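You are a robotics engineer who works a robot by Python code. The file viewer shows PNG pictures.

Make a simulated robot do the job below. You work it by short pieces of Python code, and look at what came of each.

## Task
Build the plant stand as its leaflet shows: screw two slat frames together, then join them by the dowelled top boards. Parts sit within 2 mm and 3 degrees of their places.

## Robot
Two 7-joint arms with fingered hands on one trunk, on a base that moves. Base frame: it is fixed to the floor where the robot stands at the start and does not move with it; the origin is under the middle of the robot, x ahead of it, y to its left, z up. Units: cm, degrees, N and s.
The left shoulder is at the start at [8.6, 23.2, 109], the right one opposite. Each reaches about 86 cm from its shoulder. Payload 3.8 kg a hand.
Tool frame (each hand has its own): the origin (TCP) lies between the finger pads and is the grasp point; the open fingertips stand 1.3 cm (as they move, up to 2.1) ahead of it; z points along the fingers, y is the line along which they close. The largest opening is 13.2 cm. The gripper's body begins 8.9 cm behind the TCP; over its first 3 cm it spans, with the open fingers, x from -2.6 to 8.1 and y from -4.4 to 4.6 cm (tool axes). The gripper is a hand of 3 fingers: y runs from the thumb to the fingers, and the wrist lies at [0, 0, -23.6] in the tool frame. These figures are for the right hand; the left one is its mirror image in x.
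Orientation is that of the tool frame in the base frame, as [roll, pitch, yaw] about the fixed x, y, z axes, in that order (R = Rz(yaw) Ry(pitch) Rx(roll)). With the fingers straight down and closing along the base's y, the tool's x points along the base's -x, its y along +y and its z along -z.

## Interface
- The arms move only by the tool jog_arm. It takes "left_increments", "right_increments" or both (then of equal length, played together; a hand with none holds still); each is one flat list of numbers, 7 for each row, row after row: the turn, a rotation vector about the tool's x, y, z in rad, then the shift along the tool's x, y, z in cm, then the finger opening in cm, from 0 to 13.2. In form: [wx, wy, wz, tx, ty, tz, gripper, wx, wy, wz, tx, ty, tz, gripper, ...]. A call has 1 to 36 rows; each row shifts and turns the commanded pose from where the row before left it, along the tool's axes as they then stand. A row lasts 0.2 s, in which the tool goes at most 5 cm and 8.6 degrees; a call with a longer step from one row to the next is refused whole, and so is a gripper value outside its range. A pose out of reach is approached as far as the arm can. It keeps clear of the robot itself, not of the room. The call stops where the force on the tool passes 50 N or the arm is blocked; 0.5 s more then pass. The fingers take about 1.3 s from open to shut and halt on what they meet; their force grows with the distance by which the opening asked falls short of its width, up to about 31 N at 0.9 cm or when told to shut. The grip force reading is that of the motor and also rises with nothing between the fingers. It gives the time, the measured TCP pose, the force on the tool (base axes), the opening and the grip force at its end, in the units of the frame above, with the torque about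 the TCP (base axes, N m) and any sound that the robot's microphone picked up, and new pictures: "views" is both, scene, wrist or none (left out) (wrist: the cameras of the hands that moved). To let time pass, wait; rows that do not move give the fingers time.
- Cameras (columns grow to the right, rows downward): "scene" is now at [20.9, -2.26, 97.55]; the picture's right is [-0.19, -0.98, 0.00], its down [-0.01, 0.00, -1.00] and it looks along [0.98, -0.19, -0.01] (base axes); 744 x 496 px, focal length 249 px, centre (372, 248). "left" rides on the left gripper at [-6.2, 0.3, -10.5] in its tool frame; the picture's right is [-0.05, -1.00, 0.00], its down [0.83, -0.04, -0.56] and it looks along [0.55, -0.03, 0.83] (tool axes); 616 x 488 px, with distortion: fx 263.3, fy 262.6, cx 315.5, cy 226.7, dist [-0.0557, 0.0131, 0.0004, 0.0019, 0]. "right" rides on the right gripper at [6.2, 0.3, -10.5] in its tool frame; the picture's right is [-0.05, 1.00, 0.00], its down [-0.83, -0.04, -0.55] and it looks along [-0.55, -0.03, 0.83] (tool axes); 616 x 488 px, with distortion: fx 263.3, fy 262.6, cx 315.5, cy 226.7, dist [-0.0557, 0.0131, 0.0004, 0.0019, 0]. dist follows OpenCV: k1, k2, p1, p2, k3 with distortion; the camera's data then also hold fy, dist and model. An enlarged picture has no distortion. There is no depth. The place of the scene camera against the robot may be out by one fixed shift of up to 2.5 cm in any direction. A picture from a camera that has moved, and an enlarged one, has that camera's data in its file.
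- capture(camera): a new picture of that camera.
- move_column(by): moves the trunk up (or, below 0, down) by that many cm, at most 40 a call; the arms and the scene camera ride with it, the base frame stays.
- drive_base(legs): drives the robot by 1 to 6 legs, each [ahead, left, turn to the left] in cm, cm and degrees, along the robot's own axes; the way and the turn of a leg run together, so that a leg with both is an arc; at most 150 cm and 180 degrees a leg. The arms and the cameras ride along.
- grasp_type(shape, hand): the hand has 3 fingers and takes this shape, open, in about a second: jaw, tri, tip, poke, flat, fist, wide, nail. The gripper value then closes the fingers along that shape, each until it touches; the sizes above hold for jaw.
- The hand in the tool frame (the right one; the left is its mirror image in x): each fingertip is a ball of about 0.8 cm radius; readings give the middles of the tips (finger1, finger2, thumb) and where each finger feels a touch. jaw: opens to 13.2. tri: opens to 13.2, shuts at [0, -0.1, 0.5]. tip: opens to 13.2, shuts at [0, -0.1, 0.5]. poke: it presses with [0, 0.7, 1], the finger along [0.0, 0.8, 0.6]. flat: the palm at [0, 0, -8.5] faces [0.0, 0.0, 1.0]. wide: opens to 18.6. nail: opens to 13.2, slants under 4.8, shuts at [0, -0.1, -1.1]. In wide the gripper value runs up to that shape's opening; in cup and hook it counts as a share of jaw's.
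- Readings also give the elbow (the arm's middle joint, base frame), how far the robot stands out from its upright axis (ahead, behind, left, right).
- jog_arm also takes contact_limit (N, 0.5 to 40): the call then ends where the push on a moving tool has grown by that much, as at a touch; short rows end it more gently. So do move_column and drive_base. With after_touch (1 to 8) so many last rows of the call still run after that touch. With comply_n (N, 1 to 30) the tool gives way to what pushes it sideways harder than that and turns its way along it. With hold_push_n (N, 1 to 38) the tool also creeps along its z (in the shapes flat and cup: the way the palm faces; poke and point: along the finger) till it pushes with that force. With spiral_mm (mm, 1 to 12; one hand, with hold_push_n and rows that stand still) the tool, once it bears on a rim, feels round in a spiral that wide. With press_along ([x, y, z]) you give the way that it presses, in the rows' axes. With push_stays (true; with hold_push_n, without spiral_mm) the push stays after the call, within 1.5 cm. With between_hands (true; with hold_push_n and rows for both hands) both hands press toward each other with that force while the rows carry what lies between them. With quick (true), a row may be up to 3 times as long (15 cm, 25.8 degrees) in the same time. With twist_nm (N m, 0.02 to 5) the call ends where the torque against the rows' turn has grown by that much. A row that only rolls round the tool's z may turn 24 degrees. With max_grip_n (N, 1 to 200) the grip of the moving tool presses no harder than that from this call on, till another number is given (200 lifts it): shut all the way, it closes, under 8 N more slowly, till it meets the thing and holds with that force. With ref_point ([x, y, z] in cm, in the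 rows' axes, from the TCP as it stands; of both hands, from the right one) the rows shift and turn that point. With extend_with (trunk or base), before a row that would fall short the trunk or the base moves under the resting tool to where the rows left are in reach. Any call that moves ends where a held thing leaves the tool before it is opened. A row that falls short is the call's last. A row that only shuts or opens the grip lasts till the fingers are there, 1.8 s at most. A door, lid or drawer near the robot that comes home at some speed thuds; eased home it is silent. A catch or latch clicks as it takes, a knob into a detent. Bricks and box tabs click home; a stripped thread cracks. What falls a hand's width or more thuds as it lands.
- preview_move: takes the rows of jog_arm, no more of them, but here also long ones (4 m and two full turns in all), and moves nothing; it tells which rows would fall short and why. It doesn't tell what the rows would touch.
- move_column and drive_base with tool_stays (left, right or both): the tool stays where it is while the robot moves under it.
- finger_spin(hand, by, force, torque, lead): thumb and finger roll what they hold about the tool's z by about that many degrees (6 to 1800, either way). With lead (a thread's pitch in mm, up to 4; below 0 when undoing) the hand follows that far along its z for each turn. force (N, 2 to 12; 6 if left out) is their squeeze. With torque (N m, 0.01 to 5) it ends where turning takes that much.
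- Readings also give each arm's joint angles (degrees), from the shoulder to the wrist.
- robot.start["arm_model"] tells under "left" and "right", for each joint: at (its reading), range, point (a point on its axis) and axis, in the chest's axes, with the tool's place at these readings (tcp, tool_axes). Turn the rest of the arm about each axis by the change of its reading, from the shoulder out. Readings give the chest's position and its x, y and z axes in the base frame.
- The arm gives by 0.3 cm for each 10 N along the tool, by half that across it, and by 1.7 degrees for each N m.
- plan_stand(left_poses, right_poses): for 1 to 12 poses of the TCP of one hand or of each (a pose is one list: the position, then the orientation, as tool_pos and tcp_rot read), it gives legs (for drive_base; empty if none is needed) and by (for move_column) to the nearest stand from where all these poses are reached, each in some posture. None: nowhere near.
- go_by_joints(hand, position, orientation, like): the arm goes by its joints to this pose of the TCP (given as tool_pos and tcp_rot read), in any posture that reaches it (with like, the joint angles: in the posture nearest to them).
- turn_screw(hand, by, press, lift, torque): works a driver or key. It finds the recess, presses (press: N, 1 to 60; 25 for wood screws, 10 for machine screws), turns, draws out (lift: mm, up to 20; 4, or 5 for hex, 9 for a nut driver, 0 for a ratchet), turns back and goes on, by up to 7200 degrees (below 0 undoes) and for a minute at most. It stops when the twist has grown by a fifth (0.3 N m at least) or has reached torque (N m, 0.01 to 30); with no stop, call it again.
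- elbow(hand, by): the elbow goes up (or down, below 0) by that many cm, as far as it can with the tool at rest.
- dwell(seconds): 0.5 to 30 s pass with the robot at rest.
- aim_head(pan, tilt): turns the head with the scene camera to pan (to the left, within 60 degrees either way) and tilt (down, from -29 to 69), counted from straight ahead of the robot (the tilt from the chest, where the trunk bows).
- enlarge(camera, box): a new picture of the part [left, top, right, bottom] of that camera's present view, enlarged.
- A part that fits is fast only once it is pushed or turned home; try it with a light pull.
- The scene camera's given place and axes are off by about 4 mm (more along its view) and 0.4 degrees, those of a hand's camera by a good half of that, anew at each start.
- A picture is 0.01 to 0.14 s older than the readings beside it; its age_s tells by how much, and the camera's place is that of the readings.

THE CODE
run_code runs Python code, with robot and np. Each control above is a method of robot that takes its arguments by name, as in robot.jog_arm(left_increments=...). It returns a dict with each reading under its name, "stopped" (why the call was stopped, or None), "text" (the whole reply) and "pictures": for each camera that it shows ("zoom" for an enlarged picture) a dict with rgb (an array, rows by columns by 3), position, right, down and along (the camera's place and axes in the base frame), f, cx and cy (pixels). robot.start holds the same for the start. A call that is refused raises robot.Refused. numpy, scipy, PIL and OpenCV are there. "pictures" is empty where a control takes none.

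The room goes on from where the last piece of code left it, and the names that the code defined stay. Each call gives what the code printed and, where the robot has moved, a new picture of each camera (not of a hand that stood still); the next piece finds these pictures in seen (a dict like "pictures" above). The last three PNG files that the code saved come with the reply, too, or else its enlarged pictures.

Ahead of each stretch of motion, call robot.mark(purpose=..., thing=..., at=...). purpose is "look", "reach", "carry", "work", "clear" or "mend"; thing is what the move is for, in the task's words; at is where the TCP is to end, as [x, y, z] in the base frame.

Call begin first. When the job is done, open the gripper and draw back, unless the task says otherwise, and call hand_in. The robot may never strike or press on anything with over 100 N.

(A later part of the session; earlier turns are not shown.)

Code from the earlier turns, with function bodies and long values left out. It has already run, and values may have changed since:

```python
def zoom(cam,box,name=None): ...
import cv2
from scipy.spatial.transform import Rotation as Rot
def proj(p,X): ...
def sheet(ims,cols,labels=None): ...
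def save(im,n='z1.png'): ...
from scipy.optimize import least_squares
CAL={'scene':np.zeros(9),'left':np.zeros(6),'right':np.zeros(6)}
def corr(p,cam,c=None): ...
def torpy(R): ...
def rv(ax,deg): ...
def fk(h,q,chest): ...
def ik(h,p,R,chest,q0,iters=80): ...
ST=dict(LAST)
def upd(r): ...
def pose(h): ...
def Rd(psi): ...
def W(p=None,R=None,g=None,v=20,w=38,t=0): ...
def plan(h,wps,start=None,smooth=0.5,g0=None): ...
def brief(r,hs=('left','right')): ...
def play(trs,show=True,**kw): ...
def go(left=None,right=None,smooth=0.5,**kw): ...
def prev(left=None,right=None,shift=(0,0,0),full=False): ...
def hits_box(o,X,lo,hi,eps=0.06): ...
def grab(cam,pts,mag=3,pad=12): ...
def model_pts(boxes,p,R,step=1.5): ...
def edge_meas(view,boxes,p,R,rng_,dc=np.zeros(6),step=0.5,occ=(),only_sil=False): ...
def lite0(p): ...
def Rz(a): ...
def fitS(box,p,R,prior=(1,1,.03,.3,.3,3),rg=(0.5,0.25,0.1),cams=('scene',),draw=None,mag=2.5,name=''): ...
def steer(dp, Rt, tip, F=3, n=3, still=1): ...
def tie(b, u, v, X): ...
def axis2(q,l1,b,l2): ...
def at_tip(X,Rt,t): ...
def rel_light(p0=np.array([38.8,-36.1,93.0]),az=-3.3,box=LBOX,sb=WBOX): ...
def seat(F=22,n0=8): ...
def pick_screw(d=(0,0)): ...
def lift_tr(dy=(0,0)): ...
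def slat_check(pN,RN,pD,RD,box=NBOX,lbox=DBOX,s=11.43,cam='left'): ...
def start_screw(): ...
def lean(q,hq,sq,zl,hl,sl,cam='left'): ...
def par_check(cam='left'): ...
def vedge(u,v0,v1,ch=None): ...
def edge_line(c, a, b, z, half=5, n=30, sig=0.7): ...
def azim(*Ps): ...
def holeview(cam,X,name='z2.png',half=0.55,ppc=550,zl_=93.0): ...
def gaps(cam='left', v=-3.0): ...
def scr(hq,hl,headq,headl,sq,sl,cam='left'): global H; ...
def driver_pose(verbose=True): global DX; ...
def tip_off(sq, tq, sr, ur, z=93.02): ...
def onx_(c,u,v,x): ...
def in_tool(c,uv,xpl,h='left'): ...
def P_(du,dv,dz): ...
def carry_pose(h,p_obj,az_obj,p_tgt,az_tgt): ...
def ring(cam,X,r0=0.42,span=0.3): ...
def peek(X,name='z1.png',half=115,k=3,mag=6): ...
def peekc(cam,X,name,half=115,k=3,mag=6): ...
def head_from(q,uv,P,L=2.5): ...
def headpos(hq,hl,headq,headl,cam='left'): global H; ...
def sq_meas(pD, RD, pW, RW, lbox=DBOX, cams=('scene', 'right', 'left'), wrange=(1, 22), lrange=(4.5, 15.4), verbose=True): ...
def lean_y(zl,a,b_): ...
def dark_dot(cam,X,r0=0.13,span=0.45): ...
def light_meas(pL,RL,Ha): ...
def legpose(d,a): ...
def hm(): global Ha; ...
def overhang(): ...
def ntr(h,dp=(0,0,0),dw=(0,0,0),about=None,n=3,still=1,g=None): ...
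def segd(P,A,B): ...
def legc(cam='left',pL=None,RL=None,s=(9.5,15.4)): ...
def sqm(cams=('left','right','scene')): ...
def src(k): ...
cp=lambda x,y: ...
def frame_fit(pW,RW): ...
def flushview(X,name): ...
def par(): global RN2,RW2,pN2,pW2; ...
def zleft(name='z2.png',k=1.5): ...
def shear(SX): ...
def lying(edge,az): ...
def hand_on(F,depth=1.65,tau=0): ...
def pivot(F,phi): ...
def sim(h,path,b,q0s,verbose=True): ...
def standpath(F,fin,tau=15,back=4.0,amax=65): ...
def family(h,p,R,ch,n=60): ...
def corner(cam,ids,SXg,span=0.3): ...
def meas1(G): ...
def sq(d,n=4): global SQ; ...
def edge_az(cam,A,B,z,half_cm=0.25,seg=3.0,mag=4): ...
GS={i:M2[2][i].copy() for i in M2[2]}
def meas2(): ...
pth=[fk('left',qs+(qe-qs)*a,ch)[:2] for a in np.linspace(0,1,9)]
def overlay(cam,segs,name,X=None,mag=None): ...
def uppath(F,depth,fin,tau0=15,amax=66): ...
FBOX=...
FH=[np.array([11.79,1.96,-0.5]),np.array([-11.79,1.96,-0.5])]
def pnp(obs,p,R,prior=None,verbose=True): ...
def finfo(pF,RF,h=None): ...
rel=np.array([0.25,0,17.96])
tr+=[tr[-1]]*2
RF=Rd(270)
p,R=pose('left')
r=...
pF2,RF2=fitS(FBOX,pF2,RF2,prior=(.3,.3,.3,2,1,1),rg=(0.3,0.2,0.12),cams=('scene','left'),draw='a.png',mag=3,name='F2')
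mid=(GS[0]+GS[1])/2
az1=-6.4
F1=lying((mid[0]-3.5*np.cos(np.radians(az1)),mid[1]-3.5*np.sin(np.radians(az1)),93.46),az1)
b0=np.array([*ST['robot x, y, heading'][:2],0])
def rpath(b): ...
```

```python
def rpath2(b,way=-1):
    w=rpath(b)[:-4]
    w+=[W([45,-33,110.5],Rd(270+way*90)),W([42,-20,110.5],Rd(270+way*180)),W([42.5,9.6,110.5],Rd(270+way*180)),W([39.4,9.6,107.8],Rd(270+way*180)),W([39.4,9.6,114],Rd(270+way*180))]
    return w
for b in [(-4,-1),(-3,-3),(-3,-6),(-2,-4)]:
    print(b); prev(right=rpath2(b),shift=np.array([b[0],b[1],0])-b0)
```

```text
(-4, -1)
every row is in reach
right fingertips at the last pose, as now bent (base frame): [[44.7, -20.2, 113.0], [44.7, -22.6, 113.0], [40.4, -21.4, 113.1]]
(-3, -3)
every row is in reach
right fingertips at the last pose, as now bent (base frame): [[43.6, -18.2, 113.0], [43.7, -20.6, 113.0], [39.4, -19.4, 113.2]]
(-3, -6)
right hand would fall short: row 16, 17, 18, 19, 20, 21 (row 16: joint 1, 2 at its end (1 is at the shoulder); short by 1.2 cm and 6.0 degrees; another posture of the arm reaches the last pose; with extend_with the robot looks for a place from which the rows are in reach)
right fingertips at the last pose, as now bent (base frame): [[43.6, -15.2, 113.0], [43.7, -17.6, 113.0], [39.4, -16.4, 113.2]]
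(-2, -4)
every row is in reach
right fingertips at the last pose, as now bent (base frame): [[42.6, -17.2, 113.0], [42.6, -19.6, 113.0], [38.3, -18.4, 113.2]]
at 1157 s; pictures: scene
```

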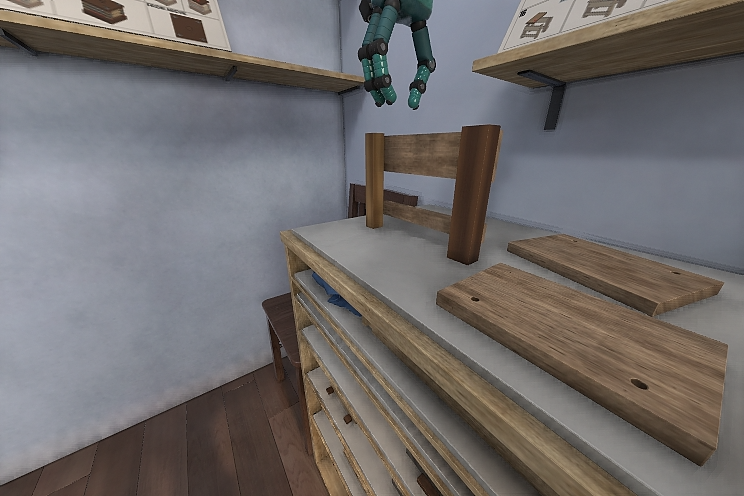

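```python
robot.mark(purpose='reach',thing='first slat frame',at=hand_on(F1)[0].round(1).tolist())
r=upd(robot.drive_base(legs=[[-2.95,30.9,0]])); brief(r); print(ST['robot x, y, heading'],ST['chest position'])
r=upd(robot.aim_head(pan=-45,tilt=20)); save(r['pictures']['scene']['rgb'],'a.png')
```

```text
t=1160.7 stopped=None
 left pos [45.29, 38.93, 114.25] rot [180.0, 0.1, -89.9] F [-0.3, -0.1, -0.3] T [0.03, 0.07, 0.02] w 3.90 gf 0.0 q [94.9, 76.5, -65.4, 75.1, -79.9, 107.1, 22.0] elb [17.98, 46.88, 128.52]
 right pos [47.14, -26.22, 104.5] rot [-179.0, 0.3, -79.8] F [0.2, -0.2, 0.2] T [-0.02, 0.03, 0.01] w 2.62 gf 0.2 q [93.0, 64.1, -72.5, 87.5, -80.3, 92.7, 33.6] elb [23.14, -45.12, 126.04]
[-3.75, -1.15, 0.0] [-5.82, -1.23, 118.63]
at 1163 s; pictures: scene, right, left, a.png
```

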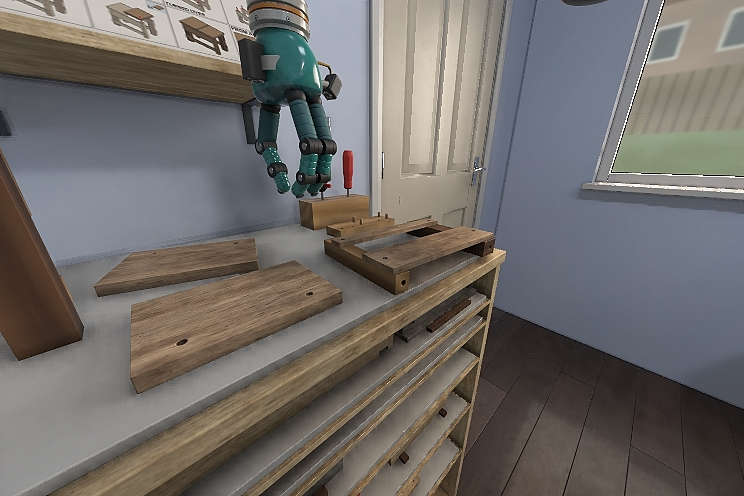

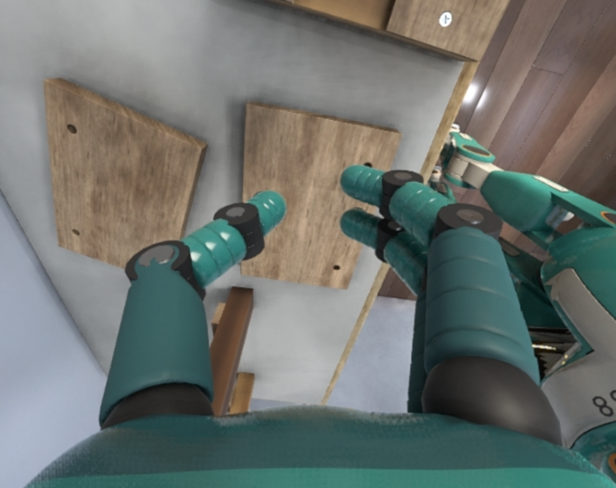

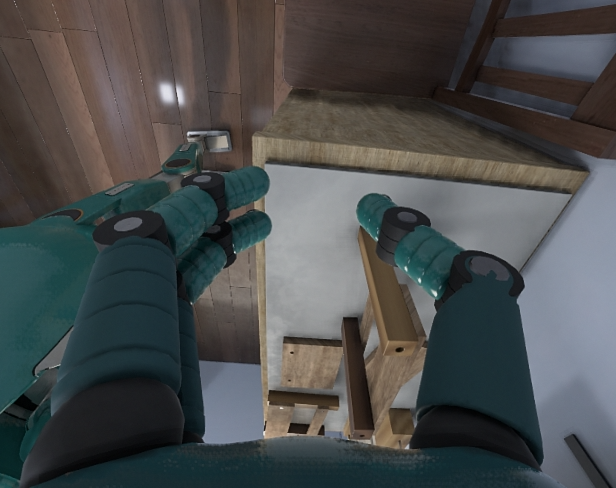

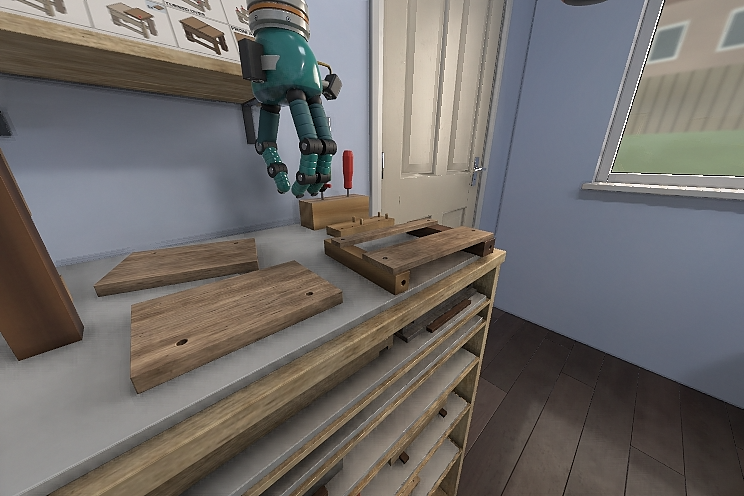

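```python
ch=(np.array(ST['chest position']),np.array(ST['chest axes']).T)
qR=np.array(ST['right_joint angles'])
p0,R0=hand_on(F1,depth=1.9,tau=15); u1=F1[1][:,2]; pre=p0-4.15*u1
def tail(way):
    w=[W(pre+[-0.3,0,4.0],R0),W(pre+[0,0,0.45],R0),W(p0+[0,0,0.45],R0)]
    w+=[W(p,R) for p,R in uppath(F1,1.9,(np.array([48,-45,111]),Rd(270)))]
    w+=[W([43,-33,111],Rd(270+way*90)),W([42,-20,111],Rd(270+way*180)),W([42.5,9.6,110.5],Rd(270+way*180)),W([39.4,9.6,107.8],Rd(270+way*180)),W([39.4,9.6,114],Rd(270+way*180))]
    return w
for like in([-20,26,40,136,-111,50,-21],[-10,10,50,136,-110,70,-30]):
    qe,E,pts=ik('right',pre+[0,0,7.0],R0,ch,like); print(qe.round(0),E,pts[3])
    pthR=[fk('right',qR+(qe-qR)*a,ch) for a in np.linspace(0,1,9)]
    for p,R,pts,_ in pthR: print(p.round(1),R[:,2].round(2),pts[3].round(0))
    for way in(1,-1): prev(right=[W(p,R) for p,R,_,_ in pthR[1:]]+tail(way))
```

```text
[ -16.   19.   37.  141. -138.   53.   -4.] 0.0005714876671527295 [-13.99  -37.547  89.98 ]
[ 47.  -26.2 104.7] [ 0.01  0.01 -1.  ] [ 23. -45. 126.]
[ 46.1 -19.1  99.9] [ 0.06  0.16 -0.99] [ 24. -44. 119.]
[ 44.8 -13.2  97.5] [ 0.11  0.36 -0.93] [ 23. -44. 113.]
[43.9 -9.8 97.4] [ 0.2   0.55 -0.81] [ 21. -44. 106.]
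[ 44.1 -10.   98.7] [ 0.35  0.68 -0.64] [ 16. -44. 100.]
[ 44.7 -14.5 100.1] [ 0.55  0.68 -0.48] [ 10. -43.  95.]
[ 44.2 -23.2 100.5] [ 0.77  0.54 -0.35] [  3. -42.  91.]
[ 40.5 -34.7 100.2] [ 0.92  0.25 -0.29] [ -6. -40.  89.]
[ 32.8 -46.4 100.5] [ 0.96 -0.11 -0.26] [-14. -38.  90.]
every row is in reach
right fingertips at the last pose, as now bent (base frame): [[41.4, 10.6, 114.0], [41.4, 8.2, 114.0], [37.1, 9.4, 114.1]]
right hand would fall short: row 22, 23, 24, 25 (row 22: joint 3, 7 at its end (1 is at the shoulder); short by 4.8 cm and 34.0 degrees; another posture of the arm reaches the last pose; with extend_with the robot looks for a place from which the rows are in reach)
right fingertips at the last pose, as now bent (base frame): [[41.4, 10.6, 114.0], [41.4, 8.2, 114.0], [37.1, 9.4, 114.1]]
[  -5.    6.   46.  142. -134.   67.  -20.] 0.00028448677788749045 [ -7.994 -30.796  86.647]
[ 47.  -26.2 104.7] [ 0.01  0.01 -1.  ] [ 23. -45. 126.]
[ 45.9 -17.5 101.4] [ 0.06  0.17 -0.98] [ 25. -44. 120.]
[ 44.2 -10.3 100.6] [ 0.1   0.39 -0.92] [ 25. -42. 113.]
[ 43.2  -6.2 102.2] [ 0.18  0.6  -0.78] [ 23. -41. 106.]
[ 43.5  -6.3 104.8] [ 0.31  0.75 -0.58] [ 19. -40. 100.]
[ 44.7 -11.4 106.8] [ 0.52  0.76 -0.38] [ 14. -38.  94.]
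[ 44.9 -21.1 106.5] [ 0.75  0.61 -0.24] [  7. -37.  90.]
[ 41.5 -33.6 103.9] [ 0.93  0.3  -0.21] [ -0. -34.  87.]
[ 32.8 -46.4 100.5] [ 0.96 -0.11 -0.26] [ -8. -31.  87.]
every row is in reach
right fingertips at the last pose, as now bent (base frame): [[41.4, 10.6, 114.0], [41.4, 8.2, 114.0], [37.1, 9.4, 114.1]]
right hand would fall short: row 22, 23, 24, 25 (row 22: joint 3, 7 at its end (1 is at the shoulder); short by 4.8 cm and 34.0 degrees; another posture of the arm reaches the last pose; with extend_with the robot looks for a place from which the rows are in reach)
right fingertips at the last pose, as now bent (base frame): [[41.4, 10.6, 114.0], [41.4, 8.2, 114.0], [37.1, 9.4, 114.1]]
at 1163 s; pictures: scene
```

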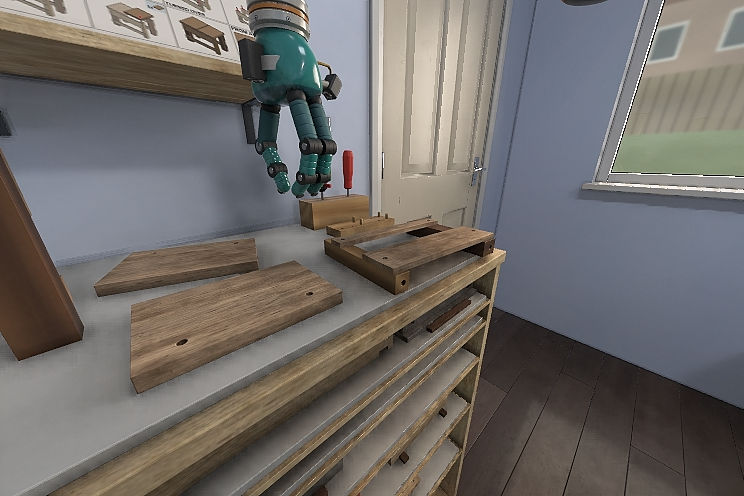

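```python
qe,E,pts=ik('right',pre+[0,0,7.0],R0,ch,[-20,26,40,136,-111,50,-21])
pthR=[fk('right',qR+(qe-qR)*a,ch) for a in np.linspace(0,1,9)]
for Y in([-26,-26,-26,-26,-27,-30,-37.5],[-24,-22,-21,-21,-23,-28,-36.5],[-22,-19,-17,-17,-20,-26,-36]):
    X=[46.5,46,45.5,45,45,44,40.5]; Z=[102.5,101,100.3,100,100,100.3,100.2]
    wr=[W([x,y,z],pthR[i+1][1],2.6) for i,(x,y,z) in enumerate(zip(X,Y,Z))]
    r=prev(right=wr+tail(1))
    if 'every row' in r['text']: break
print(Y)
```

```text
every row is in reach
right fingertips at the last pose, as now bent (base frame): [[41.4, 10.6, 114.0], [41.4, 8.2, 114.0], [37.1, 9.4, 114.1]]
[-26, -26, -26, -26, -27, -30, -37.5]
at 1163 s; pictures: scene
```

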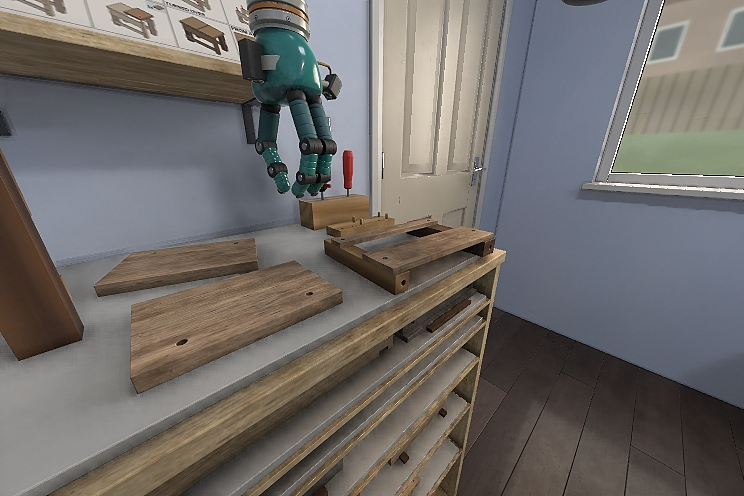

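```python
for w in wr: w['v']=22
wr2=wr+[W(pre+[-0.4,0,4.0],R0,2.6,v=18),W(pre+[-0.4,0,0.6],R0,2.6,v=7)]
r=go(right=wr2)
o,RF=F1; segs=[(o+RF@[-13.35,s,0],o+RF@[13.35,s,0]) for s in(-.46,.46)]
overlay('right',segs,'a.png',o,2); overlay('scene',segs,'b.png',o,4)
prev(right=tail(1)[1:])
```

```text
t=1168.6 stopped=None
 right pos [32.32, -46.6, 94.53] rot [-104.1, 0.1, -95.9] F [0.1, 0.0, 0.3] T [-0.01, 0.0, 0.01] w 2.63 gf 0.1 q [-20.4, 105.3, -32.3, 134.3, -51.6, -61.2, -39.0] elb [-2.09, -57.17, 124.63]
  right joints allow a turn about the tool's z of: [360.0, -130.0]
  right err [-0.041 -0.181  0.47 ] 1.03 deg
right hand would fall short: row 12, 13, 14, 15, 16 (row 12: joint 7 at its end (1 is at the shoulder); short by 11.6 cm and 82.0 degrees; another posture of the arm reaches the last pose; with extend_with the robot looks for a place from which the rows are in reach)
right fingertips at the last pose, as now bent (base frame): [[42.2, 10.7, 113.3], [42.2, 8.3, 113.3], [37.9, 9.5, 113.5]]
at 1169 s; pictures: scene, right, a.png, b.png
```

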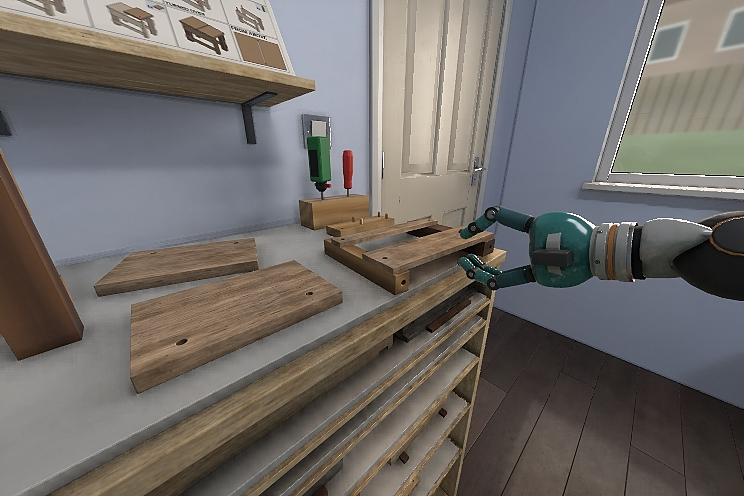

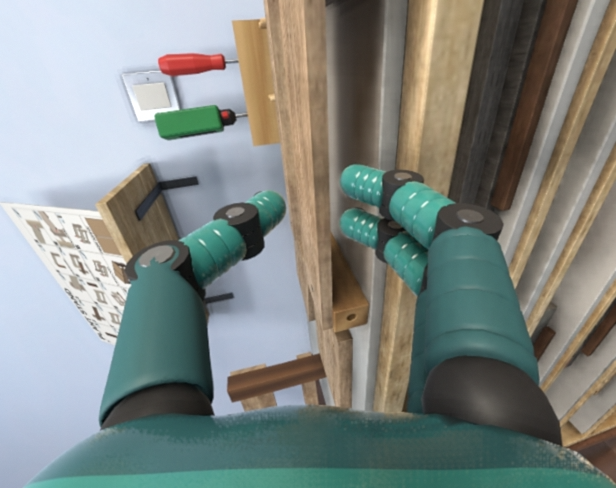

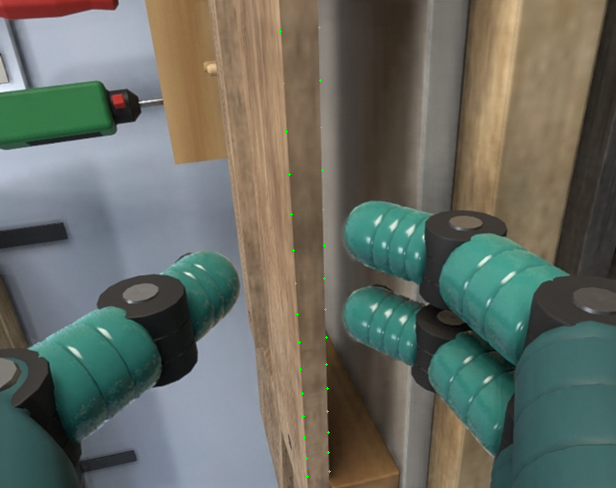

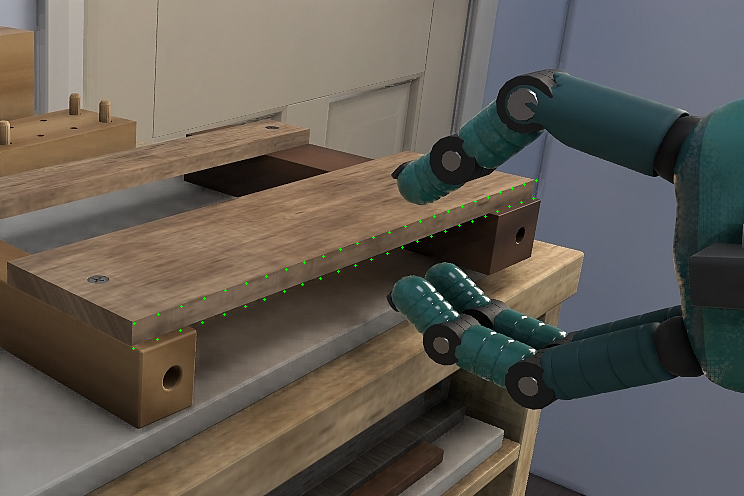

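```python
prev(right=tail(-1)[1:])
def tail2(way,mid=(48,-45,111)):
    w=[W(p0+[0,0,0.45],R0)]
    w+=[W(p,R) for p,R in uppath(F1,1.9,(np.array(mid,float),Rd(270)))]
    return w
# own model of the posture along the way
q=np.array(ST['right_joint angles']); ch=(np.array(ST['chest position']),np.array(ST['chest axes']).T)
for w in tail(-1)[1:]:
    q,E,pts=ik('right',w['p'],w['R'],ch,q); print(w['p'].round(0),q.round(0),round(E,2),pts[3].round(0))
```

```text
every row is in reach
right fingertips at the last pose, as now bent (base frame): [[42.2, 10.7, 113.3], [42.2, 8.3, 113.3], [37.9, 9.5, 113.5]]
[ 33. -46.  94.] [-19. 103. -32. 134. -49. -59. -42.] 0.0 [ -3. -57. 123.]
[ 37. -47.  94.] [-12.  98. -30. 129. -43. -52. -49.] 0.01 [ -3. -58. 121.]
[ 38. -47.  96.] [-12. 102. -29. 130. -40. -52. -47.] 0.0 [ -2. -57. 123.]
[ 38. -47.  98.] [-11. 106. -27. 131. -37. -52. -45.] 0.0 [ -1. -57. 125.]
[ 40. -47. 100.] [ -9. 120. -24. 132. -22. -42. -42.] 0.0 [  1. -54. 132.]
[ 42. -47. 102.] [ -9. 131. -19. 128.  -7. -28. -42.] 0.0 [  3. -51. 138.]
[ 44. -48. 104.] [-14. 143. -14. 119.   5. -12. -42.] 0.0 [  6. -46. 142.]
[ 46. -48. 106.] [-19. 147.  -7. 107. -53.  10.  22.] 0.02 [  8. -44. 142.]
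[ 48. -48. 107.] [-28. 142.  10.  93. -50.  31.  15.] 0.0 [  9. -46. 140.]
[ 50. -48. 107.] [-40. 145.  22.  78. -42.  44.   7.] 0.0 [ 12. -45. 138.]
[ 48. -45. 111.] [-66. 147.  71.  53. -61.  91.   4.] 0.65 [ 17. -45. 132.]
[ 43. -33. 111.] [-53. 146.  64.  80. -56.  84. 116.] 0.0 [ 15. -44. 136.]
[ 42. -20. 111.] [-30. 147.  29.  97. -17.  54. 172.] 11.75 [ 11. -43. 141.]
[ 42.  10. 110.] [-48. 147.  57. 119.   2.  12. 172.] 24.3 [ 15. -43. 137.]
[ 39.  10. 108.] [-49. 147.  56. 124.   4.   9. 172.] 23.64 [ 15. -43. 137.]
[ 39.  10. 114.] [-40. 147.  53. 123.   8.  13. 172.] 23.64 [ 13. -43. 139.]
at 1169 s; pictures: scene
```

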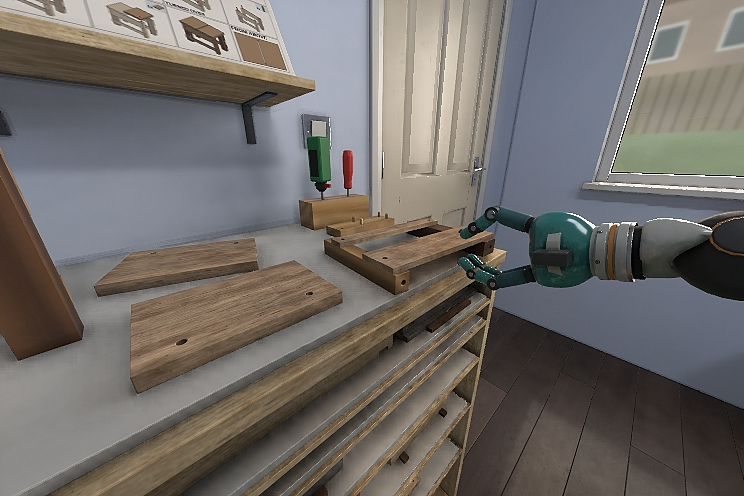

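```python
p,R=pose('right')
tr=plan('right',[W(p0+[0,0,0.55],R0,2.6,v=5)],smooth=0.4)
tr+=[(tr[-1][0]+[0,0,-0.1],R0,1.2),(tr[-1][0]+[0,0,-0.2],R0,0)]+[(tr[-1][0]+[0,0,-0.2],R0,0)]*2
r=play({'right':tr}); print(ST['right_fingertips'])
q=peek(p0,'a.png',half=200,k=2,mag=4)
```

```text
t=1171.4 stopped=None
 right pos [36.92, -47.05, 93.97] rot [-105.5, -0.1, -96.4] F [2.0, 0.7, -0.7] T [0.0, -0.02, -0.02] w 0.69 gf 30.9 q [-11.5, 98.2, -30.6, 129.1, -42.4, -51.6, -48.7] elb [-2.55, -57.68, 120.94]
  right joints allow a turn about the tool's z of: [360.0, -130.0]
  right_touch: [[1.25, 0.91, 0.32], [-1.23, 0.9, 0.26], [0.05, -0.11, 0.57]]
  right err [ 0.035 -0.169  0.16 ] 0.51 deg
[[1.11, 1.32, 0.5], [-1.19, 1.4, 0.46], [-0.03, -0.76, 0.35]]
at 1171 s; pictures: scene, right, a.png
```

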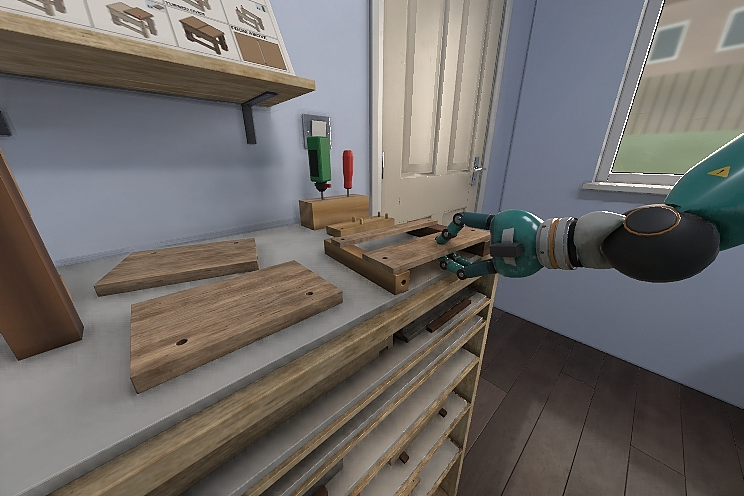

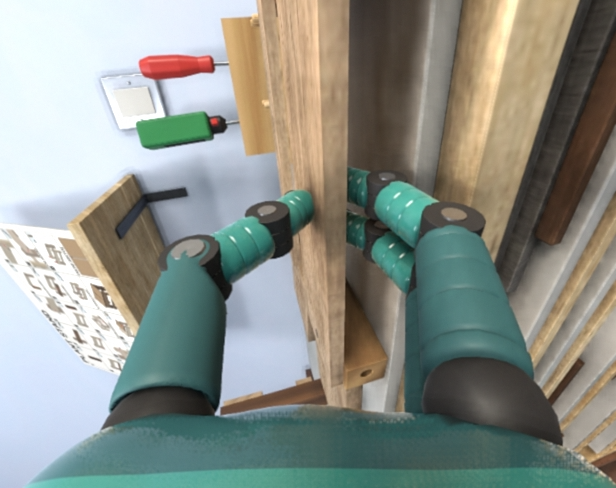

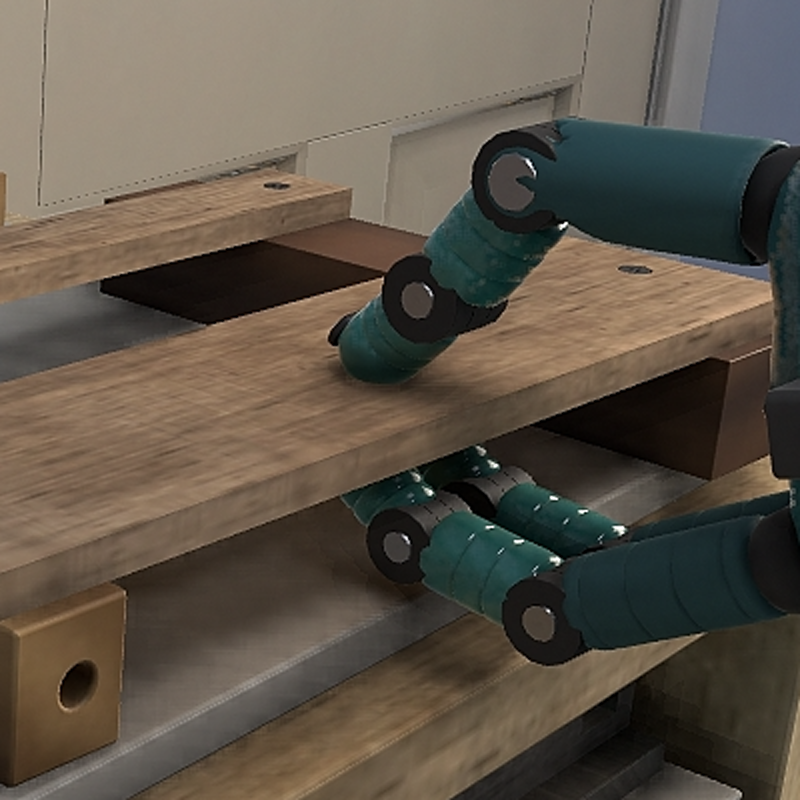

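```python
up=uppath(F1,1.9,(np.array([47,-44,111.3]),Rd(260)))
wr=[W(p,R,v=9,w=24) for p,R in up]
r=prev(right=wr+[W([43,-33,111.3],Rd(180)),W([42,-20,111.3],Rd(90)),W([42.5,9.6,110.5],Rd(90)),W([39.4,9.6,107.8],Rd(90)),W([39.4,9.6,114],Rd(90))])
if 'every row' in r['text']:
    robot.mark(purpose='carry',thing='first slat frame',at=[39.4,9.6,107.8])
    r=go(right=wr,smooth=0.6)
    prev(right=[W([43,-33,111.3],Rd(180)),W([42,-20,111.3],Rd(90)),W([42.5,9.6,110.5],Rd(90)),W([39.4,9.6,107.8],Rd(90)),W([39.4,9.6,114],Rd(90))])
```

```text
every row is in reach
right fingertips at the last pose, as now bent (base frame): [[41.3, 10.9, 113.3], [41.3, 8.5, 113.3], [39.2, 9.7, 113.5]]
t=1177.8 stopped=None
 right pos [47.04, -44.05, 111.3] rot [-179.8, 0.0, -100.5] F [-0.1, 0.3, -4.2] T [0.01, -0.03, 0.02] w 0.63 gf 31.6 q [93.5, 76.3, -69.4, 70.2, 99.4, -102.7, -153.5] elb [18.62, -49.1, 127.79]
  right joints allow a turn about the tool's z of: [330.0, -10.0]
  right_touch: [[1.17, 0.74, 0.36], [-1.08, 0.69, 0.4], [-0.11, -0.05, 0.34]]
  right err [ 0.04 -0.05  0.  ] 0.54 deg
every row is in reach
right fingertips at the last pose, as now bent (base frame): [[40.7, 10.8, 113.3], [40.7, 8.4, 113.4], [38.7, 9.6, 113.6]]
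at 1178 s; pictures: scene, right
```

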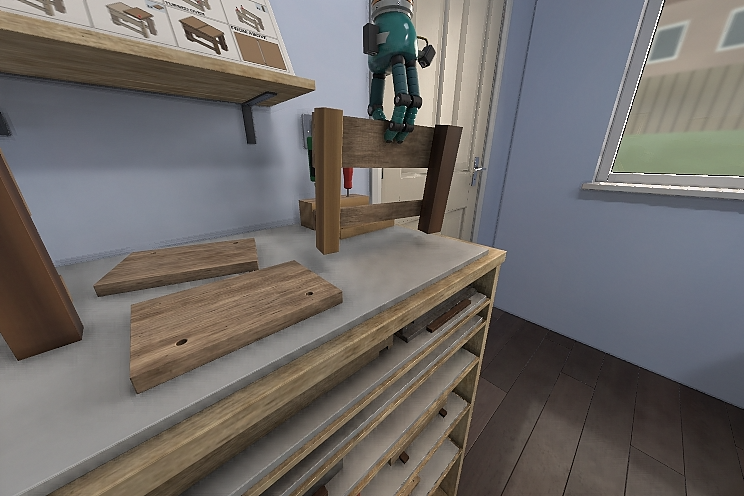

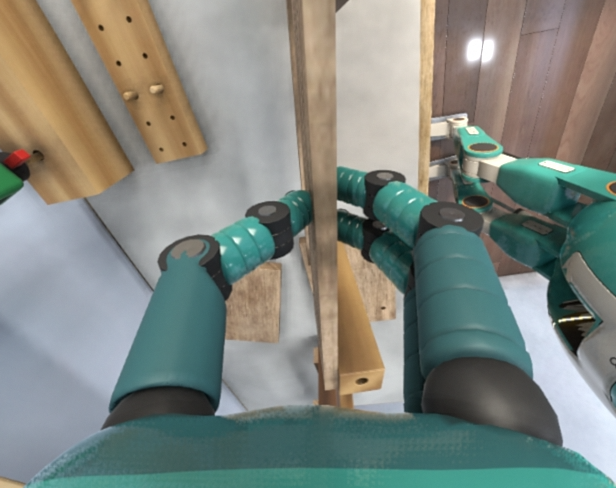

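```python
p,R=pose('right')
pF1,RF1=fitS(FBOX,p+R@[0,0.7,-1.9],R@rv([1,0,0],10),prior=(.4,.4,.4,2,2,1),rg=(0.6,0.35,0.2,0.12),cams=('scene','right'),draw='a.png',mag=3,name='F1'); finfo(pF1,RF1,'right')
```

```text
fit n [459, 261] mad [0.025, 0.022] sd [0.027 0.025 0.022 0.042 0.066 0.053] view corr [[0.0, 0.0, -0.01, 0.0, 0.01, -0.0], [-0.24, -0.07, -0.04, -0.14, -0.0, -0.12]]
F1 [ 46.629 -43.966 113.014] [-173.46     1.03  -100.605]
feet [array([ 45.96, -57.06,  93.45]), array([ 43.03, -56.5 ,  93.11]), array([ 50.87, -30.84,  93.93]), array([ 47.94, -30.28,  93.59])]
holes [array([ 42.49, -55.19, 113.08]), array([ 46.83, -32.01, 113.5 ])]
in hand [-0.008  0.414 -1.716] [ 6.341 -1.022  0.165]
at 1179 s; pictures: a.png
```

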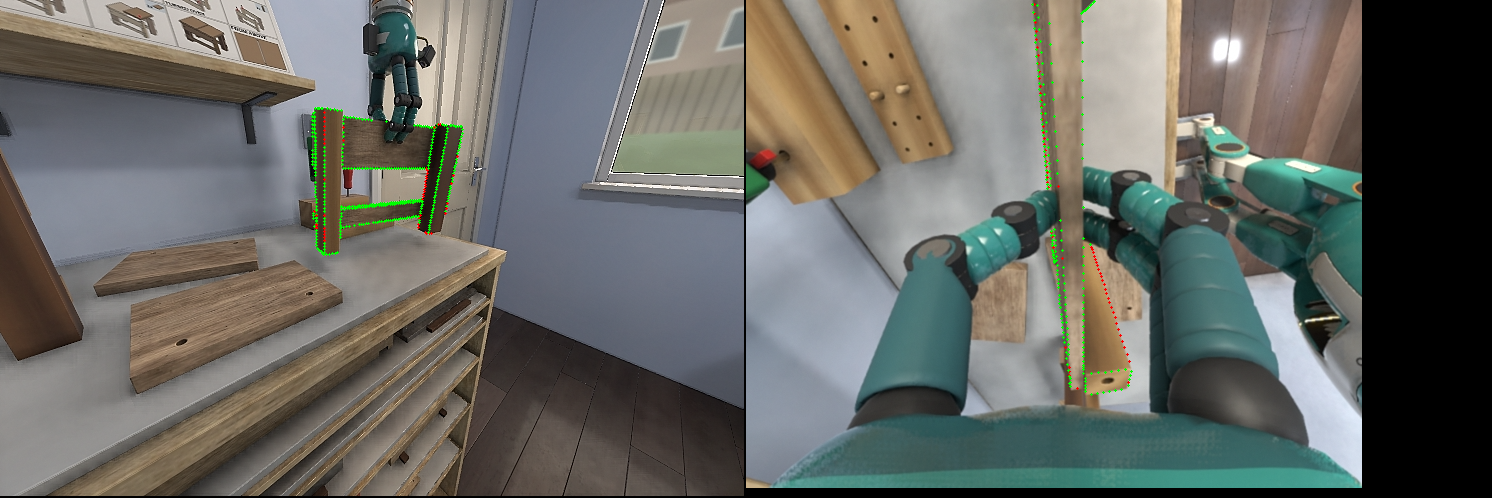

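```python
wr=[W([45,-39,112],Rd(220),v=12,w=34),W([43,-33,112],Rd(170),v=12,w=34),W([41.8,-22,112],Rd(100),v=12,w=34),W([41.6,-12,112],Rd(90),v=13),W([41.6,7,111.8],Rd(90),v=13),W([41.6,9.6,109.6],Rd(90),v=6)]
r=go(right=wr,smooth=0.6)
r=upd(robot.aim_head(pan=18,tilt=12)); save(r['pictures']['scene']['rgb'],'a.png')
```

```text
t=1188.6 stopped=None
 right pos [41.47, 9.58, 109.53] rot [179.8, -0.1, 90.1] F [0.8, 1.0, -3.7] T [-0.05, 0.01, -0.01] w 0.61 gf 30.8 q [116.7, 17.0, -80.4, 61.7, 110.8, -91.7, 68.8] elb [28.2, -17.06, 130.89]
  right joints allow a turn about the tool's z of: [110.0, -240.0]
  right_touch: [[1.27, 0.8, 0.39], [-1.13, 0.74, 0.37], [0.03, -0.08, 0.33]]
  right err [-0.13 -0.02 -0.07] 0.24 deg
at 1190 s; pictures: scene, right, a.png
```

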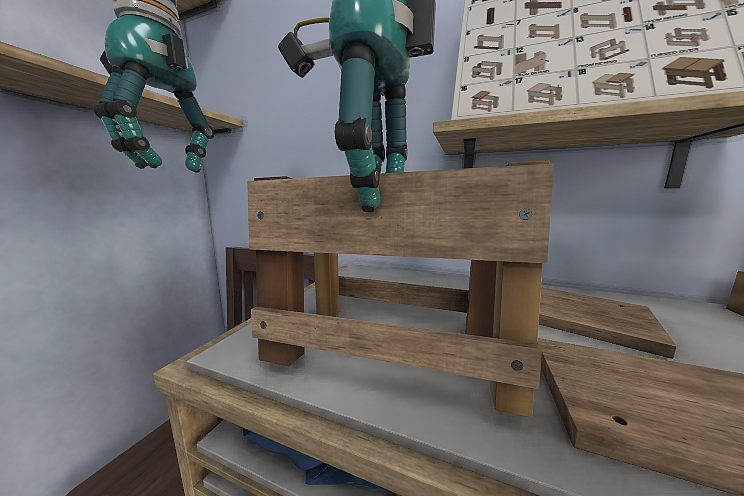

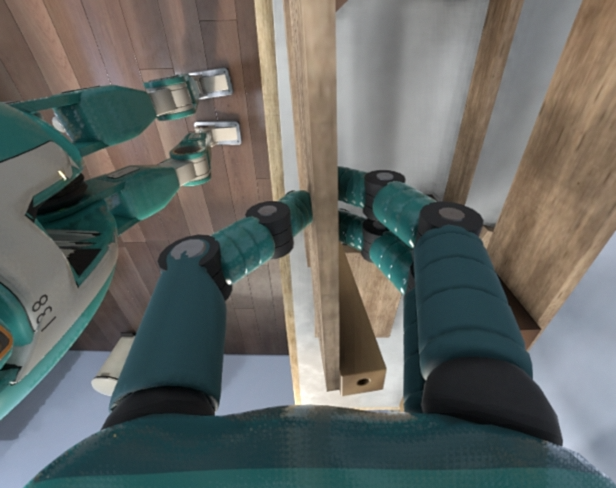

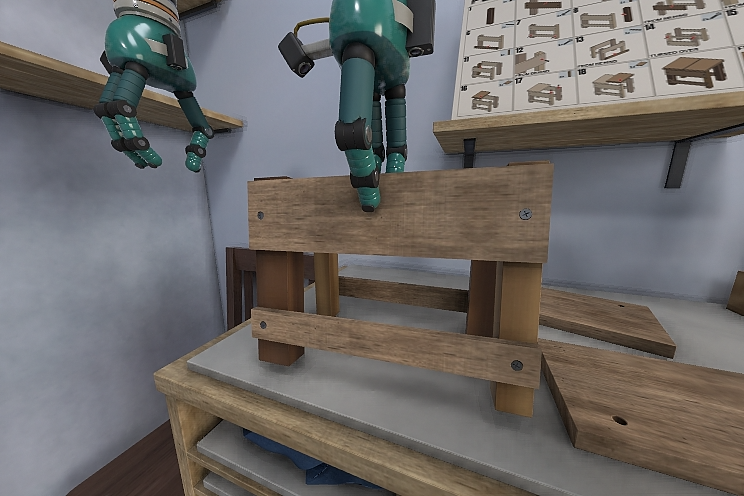

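```python
z=zoom('scene',[455,20,605,120],'a.png'); z=zoom('scene',[594,0,744,100],'b.png')
save(robot.capture(camera='left')['pictures']['left']['rgb'],'c.png')
```

```text
at 1190 s; pictures: a.png, b.png, c.png
```

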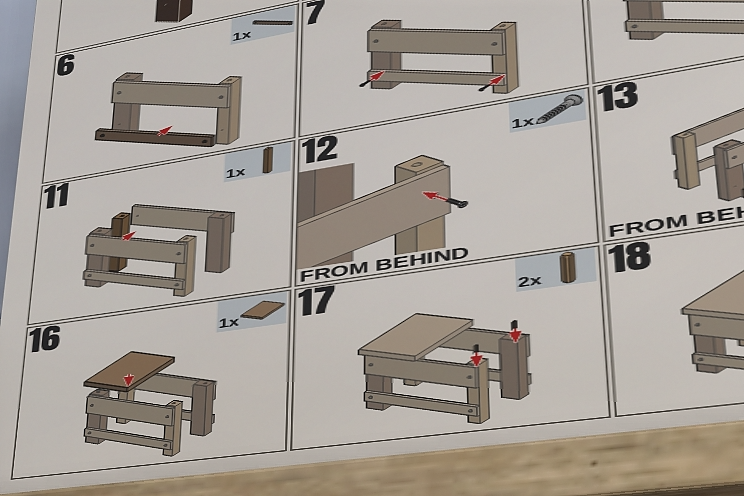

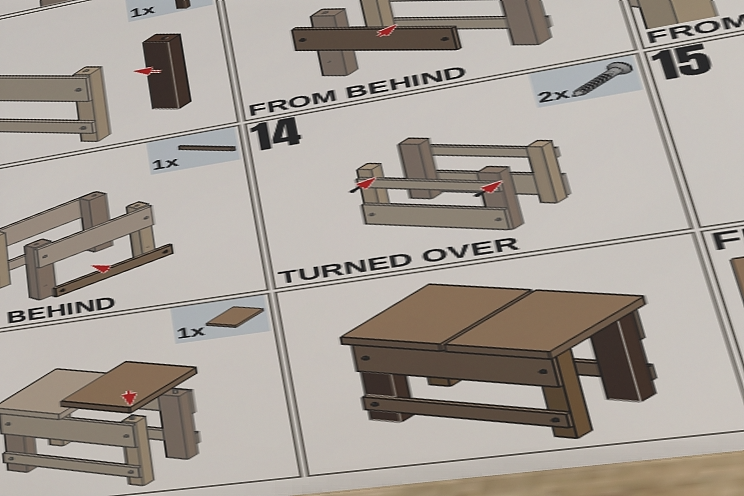

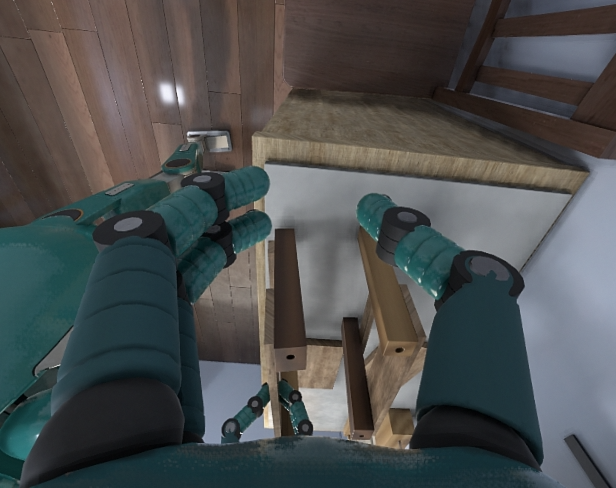

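```python
def fit_multi(parts,cams=('scene','left','right'),ranges=(0.4,0.2,0.12),draw=None,mag=3,views=None,holes=(),vs=None,verbose=True):
    # parts: list of [boxes,p,R,prior]; all share the views' corrections
    allp=np.vstack([model_pts(b,p,R) for b,p,R,_ in parts])
    views=views or [grab(c,allp,mag if c=='scene' else 2.5) for c in cams]; views=[v for v in views if v['T']]
    NP=len(parts); x=np.zeros(6*NP+6*len(views)); P0=[(np.array(p,float),R.copy()) for _,p,R,_ in parts]
    sv=np.concatenate([([.08]*3+[.1]*3 if v['cam']=='scene' else [.15]*3+[.25]*3) if vs is None else vs for v in views]); pr=np.concatenate([q[3] for q in parts])
    PR=lambda x,k:(P0[k][0]+x[6*k:6*k+3],Rot.from_rotvec(np.radians(x[6*k+3:6*k+6])).as_matrix()@P0[k][1])
    def camof(i,x):
        v=views[i];c=CAL[v['cam']].copy();c[:6]+=x[6*NP+6*i:6*NP+6*i+6];q=corr(lite0(v['T'][0]),v['cam'],c);return q['position'],np.stack([q['right'],q['down'],q['along']],1)
    for rg in ranges:
        A={}
        for i,v in enumerate(views):
            o,_=camof(i,x)
            for k in range(NP):
                p,R=PR(x,k); M=edge_meas(v,parts[k][0],p,R,rg,x[6*NP+6*i:6*NP+6*i+6])
                if not M: continue
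                a=[np.array([m[j] for m in M]) for j in range(5)]; ok=np.ones(len(M),bool); Wp=a[0]@R.T+p
                for k2 in range(NP):
                    if k2==k: continue
                    p2,R2=PR(x,k2)
                    for lo,hi in parts[k2][0]: ok&=~hits_box(R2.T@(o-p2),(Wp-p2)@R2,np.array(lo)-0.03,np.array(hi)+0.03)
                if ok.any(): A[i,k]=[t[ok] for t in a]
        def res(x,raw=False):
            C=[camof(i,x) for i in range(len(views))]; r={}
            for (i,k),a in A.items():
                o,Rc=C[i]; p,R=PR(x,k); nn=np.cross(a[2]@Rc.T,a[1]@R.T);nn/=np.linalg.norm(nn,axis=1)[:,None]; e=((a[0]@R.T+p-o)*nn).sum(1)
                r[i,k]=e if raw else e*a[4]/(0.02+0.0008*a[3])
            if raw: return r
            r=list(r.values())
            return np.concatenate(r)
        def full(x):
            r=res(x); r=np.sign(r)*np.sqrt(np.log1p((r/1.5)**2))*1.5
            return np.concatenate([r,x[:6*NP]/pr,x[6*NP:]/sv])
        s=least_squares(full,x,x_scale=0.1); x=s.x
    raw=res(x,True)
    if verbose: print({(views[i]['cam'],k):(len(r),round(float(np.median(np.abs(r))),3)) for (i,k),r in raw.items()},'view corr',x[6*NP:].reshape(-1,6).round(2).tolist())
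    if draw:
        ims=[]
        for i,v in enumerate(views):
            c=CAL[v['cam']].copy();c[:6]+=x[6*NP+6*i:6*NP+6*i+6];q=corr(v['base'],v['cam'],c);im=v['base']['rgb'].copy()
            for k in range(NP):
                if (i,k) in A:
                    p,R=PR(x,k)
                    for (u,w),e in zip(proj(q,A[i,k][0]@R.T+p),raw[i,k]): cv2.circle(im,(int(round(u)),int(round(w))),1,(0,255,0) if abs(e)<0.05 else (255,0,0),-1)
            ims.append(im)
        save(sheet(ims,len(ims)),draw)
    fit_multi.vc={v['cam']:x[6*NP+6*i:6*NP+6*i+6] for i,v in enumerate(views)}
    return [PR(x,k) for k in range(NP)]
p,R=pose('right')
(pF1,RF1),(pF2,RF2)=fit_multi([[FBOX,p+R@[0,0.45,-1.7],R@rv([1,0,0],7)@rv([0,1,0],-1),(.4,.4,.4,2,2,1)],[FBOX,pF2,RF2,(.4,.4,.1,.2,.2,.5)]],ranges=(0.6,0.35,0.2,0.12),draw='a.png')
print(pF1,torpy(RF1),pF2,torpy(RF2)); finfo(pF1,RF1,'right'); finfo(pF2,RF2)
```

```text
{('scene', 0): (443, 0.011), ('scene', 1): (212, 0.025), ('left', 0): (278, 0.021), ('left', 1): (403, 0.026), ('right', 0): (252, 0.022), ('right', 1): (198, 0.013)} view corr [[0.06, 0.06, -0.02, 0.07, 0.01, 0.01], [0.09, -0.13, -0.16, -0.06, -0.21, -0.05], [-0.08, 0.04, -0.12, -0.13, 0.02, -0.02]]
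[ 41.954   9.693 111.203] [-172.7      1.662   90.364] [ 56.506   9.546 109.501] [179.791  -0.113 -90.209]
feet [array([39.86, 22.45, 91.52]), array([42.84, 22.46, 91.14]), array([40.03, -4.21, 92.3 ]), array([43.01, -4.21, 91.92])]
holes [array([ 43.89,  21.5 , 111.11]), array([ 44.04,  -2.07, 111.79])]
in hand [ 0.115  0.51  -1.671] [ 7.496 -1.776 -0.155]
feet [array([55.93, -3.83, 90.13]), array([52.93, -3.82, 90.14]), array([56.02, 22.85, 90.08]), array([53.02, 22.86, 90.09])]
holes [array([ 54.5 ,  -2.24, 110.03]), array([ 54.59,  21.34, 109.98])]
at 1190 s; pictures: none, as the robot has not moved
```

```python
def target1(pF2,RF2):
    az=np.degrees(np.arctan2(RF2[1,0],RF2[0,0]))+180
    Rt=Rd(az); c2=pF2+RF2@[0,1.96,10]; c2[2]=0
    pt=c2-(13.0+1.96)*Rt[:,1]; pt[2]=pF2[2]
    return pt,Rt
pT,RT=target1(pF2,RF2); print(pT,torpy(RT))
p,R=pose('right')
lean=np.degrees(np.arcsin(-RF1[:,2]@RT[:,1])); print('lean',lean)
Rh=RT@rv([1,0,0],lean)            # hanging attitude, but level and square
e_now=pF1+RF1@[0,3.46,19.4]; e_t=pT+RT@[0,3.46,19.4]
Q=Rh@RF1.T; p1=e_t+Q@(p-e_now); R1=Q@R
g=p1+R1@[0,0.3,0.35]; rel=g-e_t; ax=RT[:,0]
print(p1,torpy(R1),rel,rv(ax,-lean)@rel)
tr=plan('right',[W(p1+[0,0,0.7],R1,v=3,w=5),W(p1+[0,0,-0.3],R1,v=2)],smooth=0.3); tr+=[tr[-1]]
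for a in np.linspace(0,lean,7)[1:]: tr.append((p1+[0,0,-0.3]+rv(ax,-a)@rel-rel,R1,0))
tr+=[tr[-1]]*2
r=play({'right':tr})
(pF1,RF1),(pF2,RF2)=fit_multi([[FBOX,pT,RT,(.4,.4,.1,1,1,1)],[FBOX,pF2,RF2,(.4,.4,.1,.2,.2,.5)]],ranges=(0.4,0.2,0.12))
def rel12():
    pT,RT=target1(pF2,RF2)
    print('F1',pF1,torpy(RF1),'F2',pF2,torpy(RF2))
    print(' hole err',[(pF1+RF1@f-pT-RT@f).round(2) for f in FH],' foot err',[(pF1+RF1@f-pT-RT@f).round(2) for f in(np.array([11.79,1.96,19.4]),np.array([-11.79,1.96,19.4]))])
rel12(); finfo(pF1,RF1,'right')
```

```text
[ 39.549   9.588 109.501] [180.      0.     89.791]
lean 7.282753975240625
[ 41.532   9.52  108.107] [179.791  -1.762  89.526] [-1.176 -0.047 17.658] [-3.405 -0.039 17.366]
t=1193.4 stopped=None
 right pos [39.44, 9.59, 107.76] rot [179.7, -1.7, 89.6] F [0.9, -0.5, 2.1] T [0.01, -0.1, -0.01] w 0.71 gf 30.8 q [114.6, 19.9, -79.8, 71.1, 109.5, -87.9, 75.0] elb [28.91, -19.18, 130.82]
  right joints allow a turn about the tool's z of: [100.0, -250.0]
  right_touch: [[1.03, 0.7, 0.31], [-1.21, 0.86, 0.41], [0.01, -0.06, 0.3]]
  right err [0.136 0.062 0.244] 0.13 deg
{('scene', 0): (431, 0.013), ('scene', 1): (169, 0.018), ('left', 0): (324, 0.012), ('left', 1): (412, 0.022), ('right', 0): (151, 0.014), ('right', 1): (210, 0.011)} view corr [[0.06, 0.04, 0.0, 0.01, 0.01, 0.07], [0.09, -0.13, -0.11, -0.07, -0.2, -0.1], [-0.15, 0.04, -0.13, -0.28, 0.14, 0.1]]
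F1 [ 39.633   9.579 109.501] [-179.905   -0.06    89.945] F2 [ 56.512   9.555 109.491] [179.813  -0.127 -90.154]
 hole err [array([0.05, 0.  , 0.02]), array([ 0.09,  0.  , -0.01])]  foot err [array([0.02, 0.02, 0.02]), array([ 0.06,  0.02, -0.01])]
feet [array([40.07, 22.94, 90.11]), array([43.07, 22.94, 90.11]), array([40.05, -3.74, 90.09]), array([43.05, -3.74, 90.08])]
holes [array([ 41.61,  21.37, 110.01]), array([ 41.58,  -2.21, 109.99])]
in hand [ 0.042  0.202 -1.739] [ 0.401 -1.639 -0.348]
at 1193 s; pictures: scene, right, 5467_zoom.png, 5468_zoom.png, 5469_zoom.png
```

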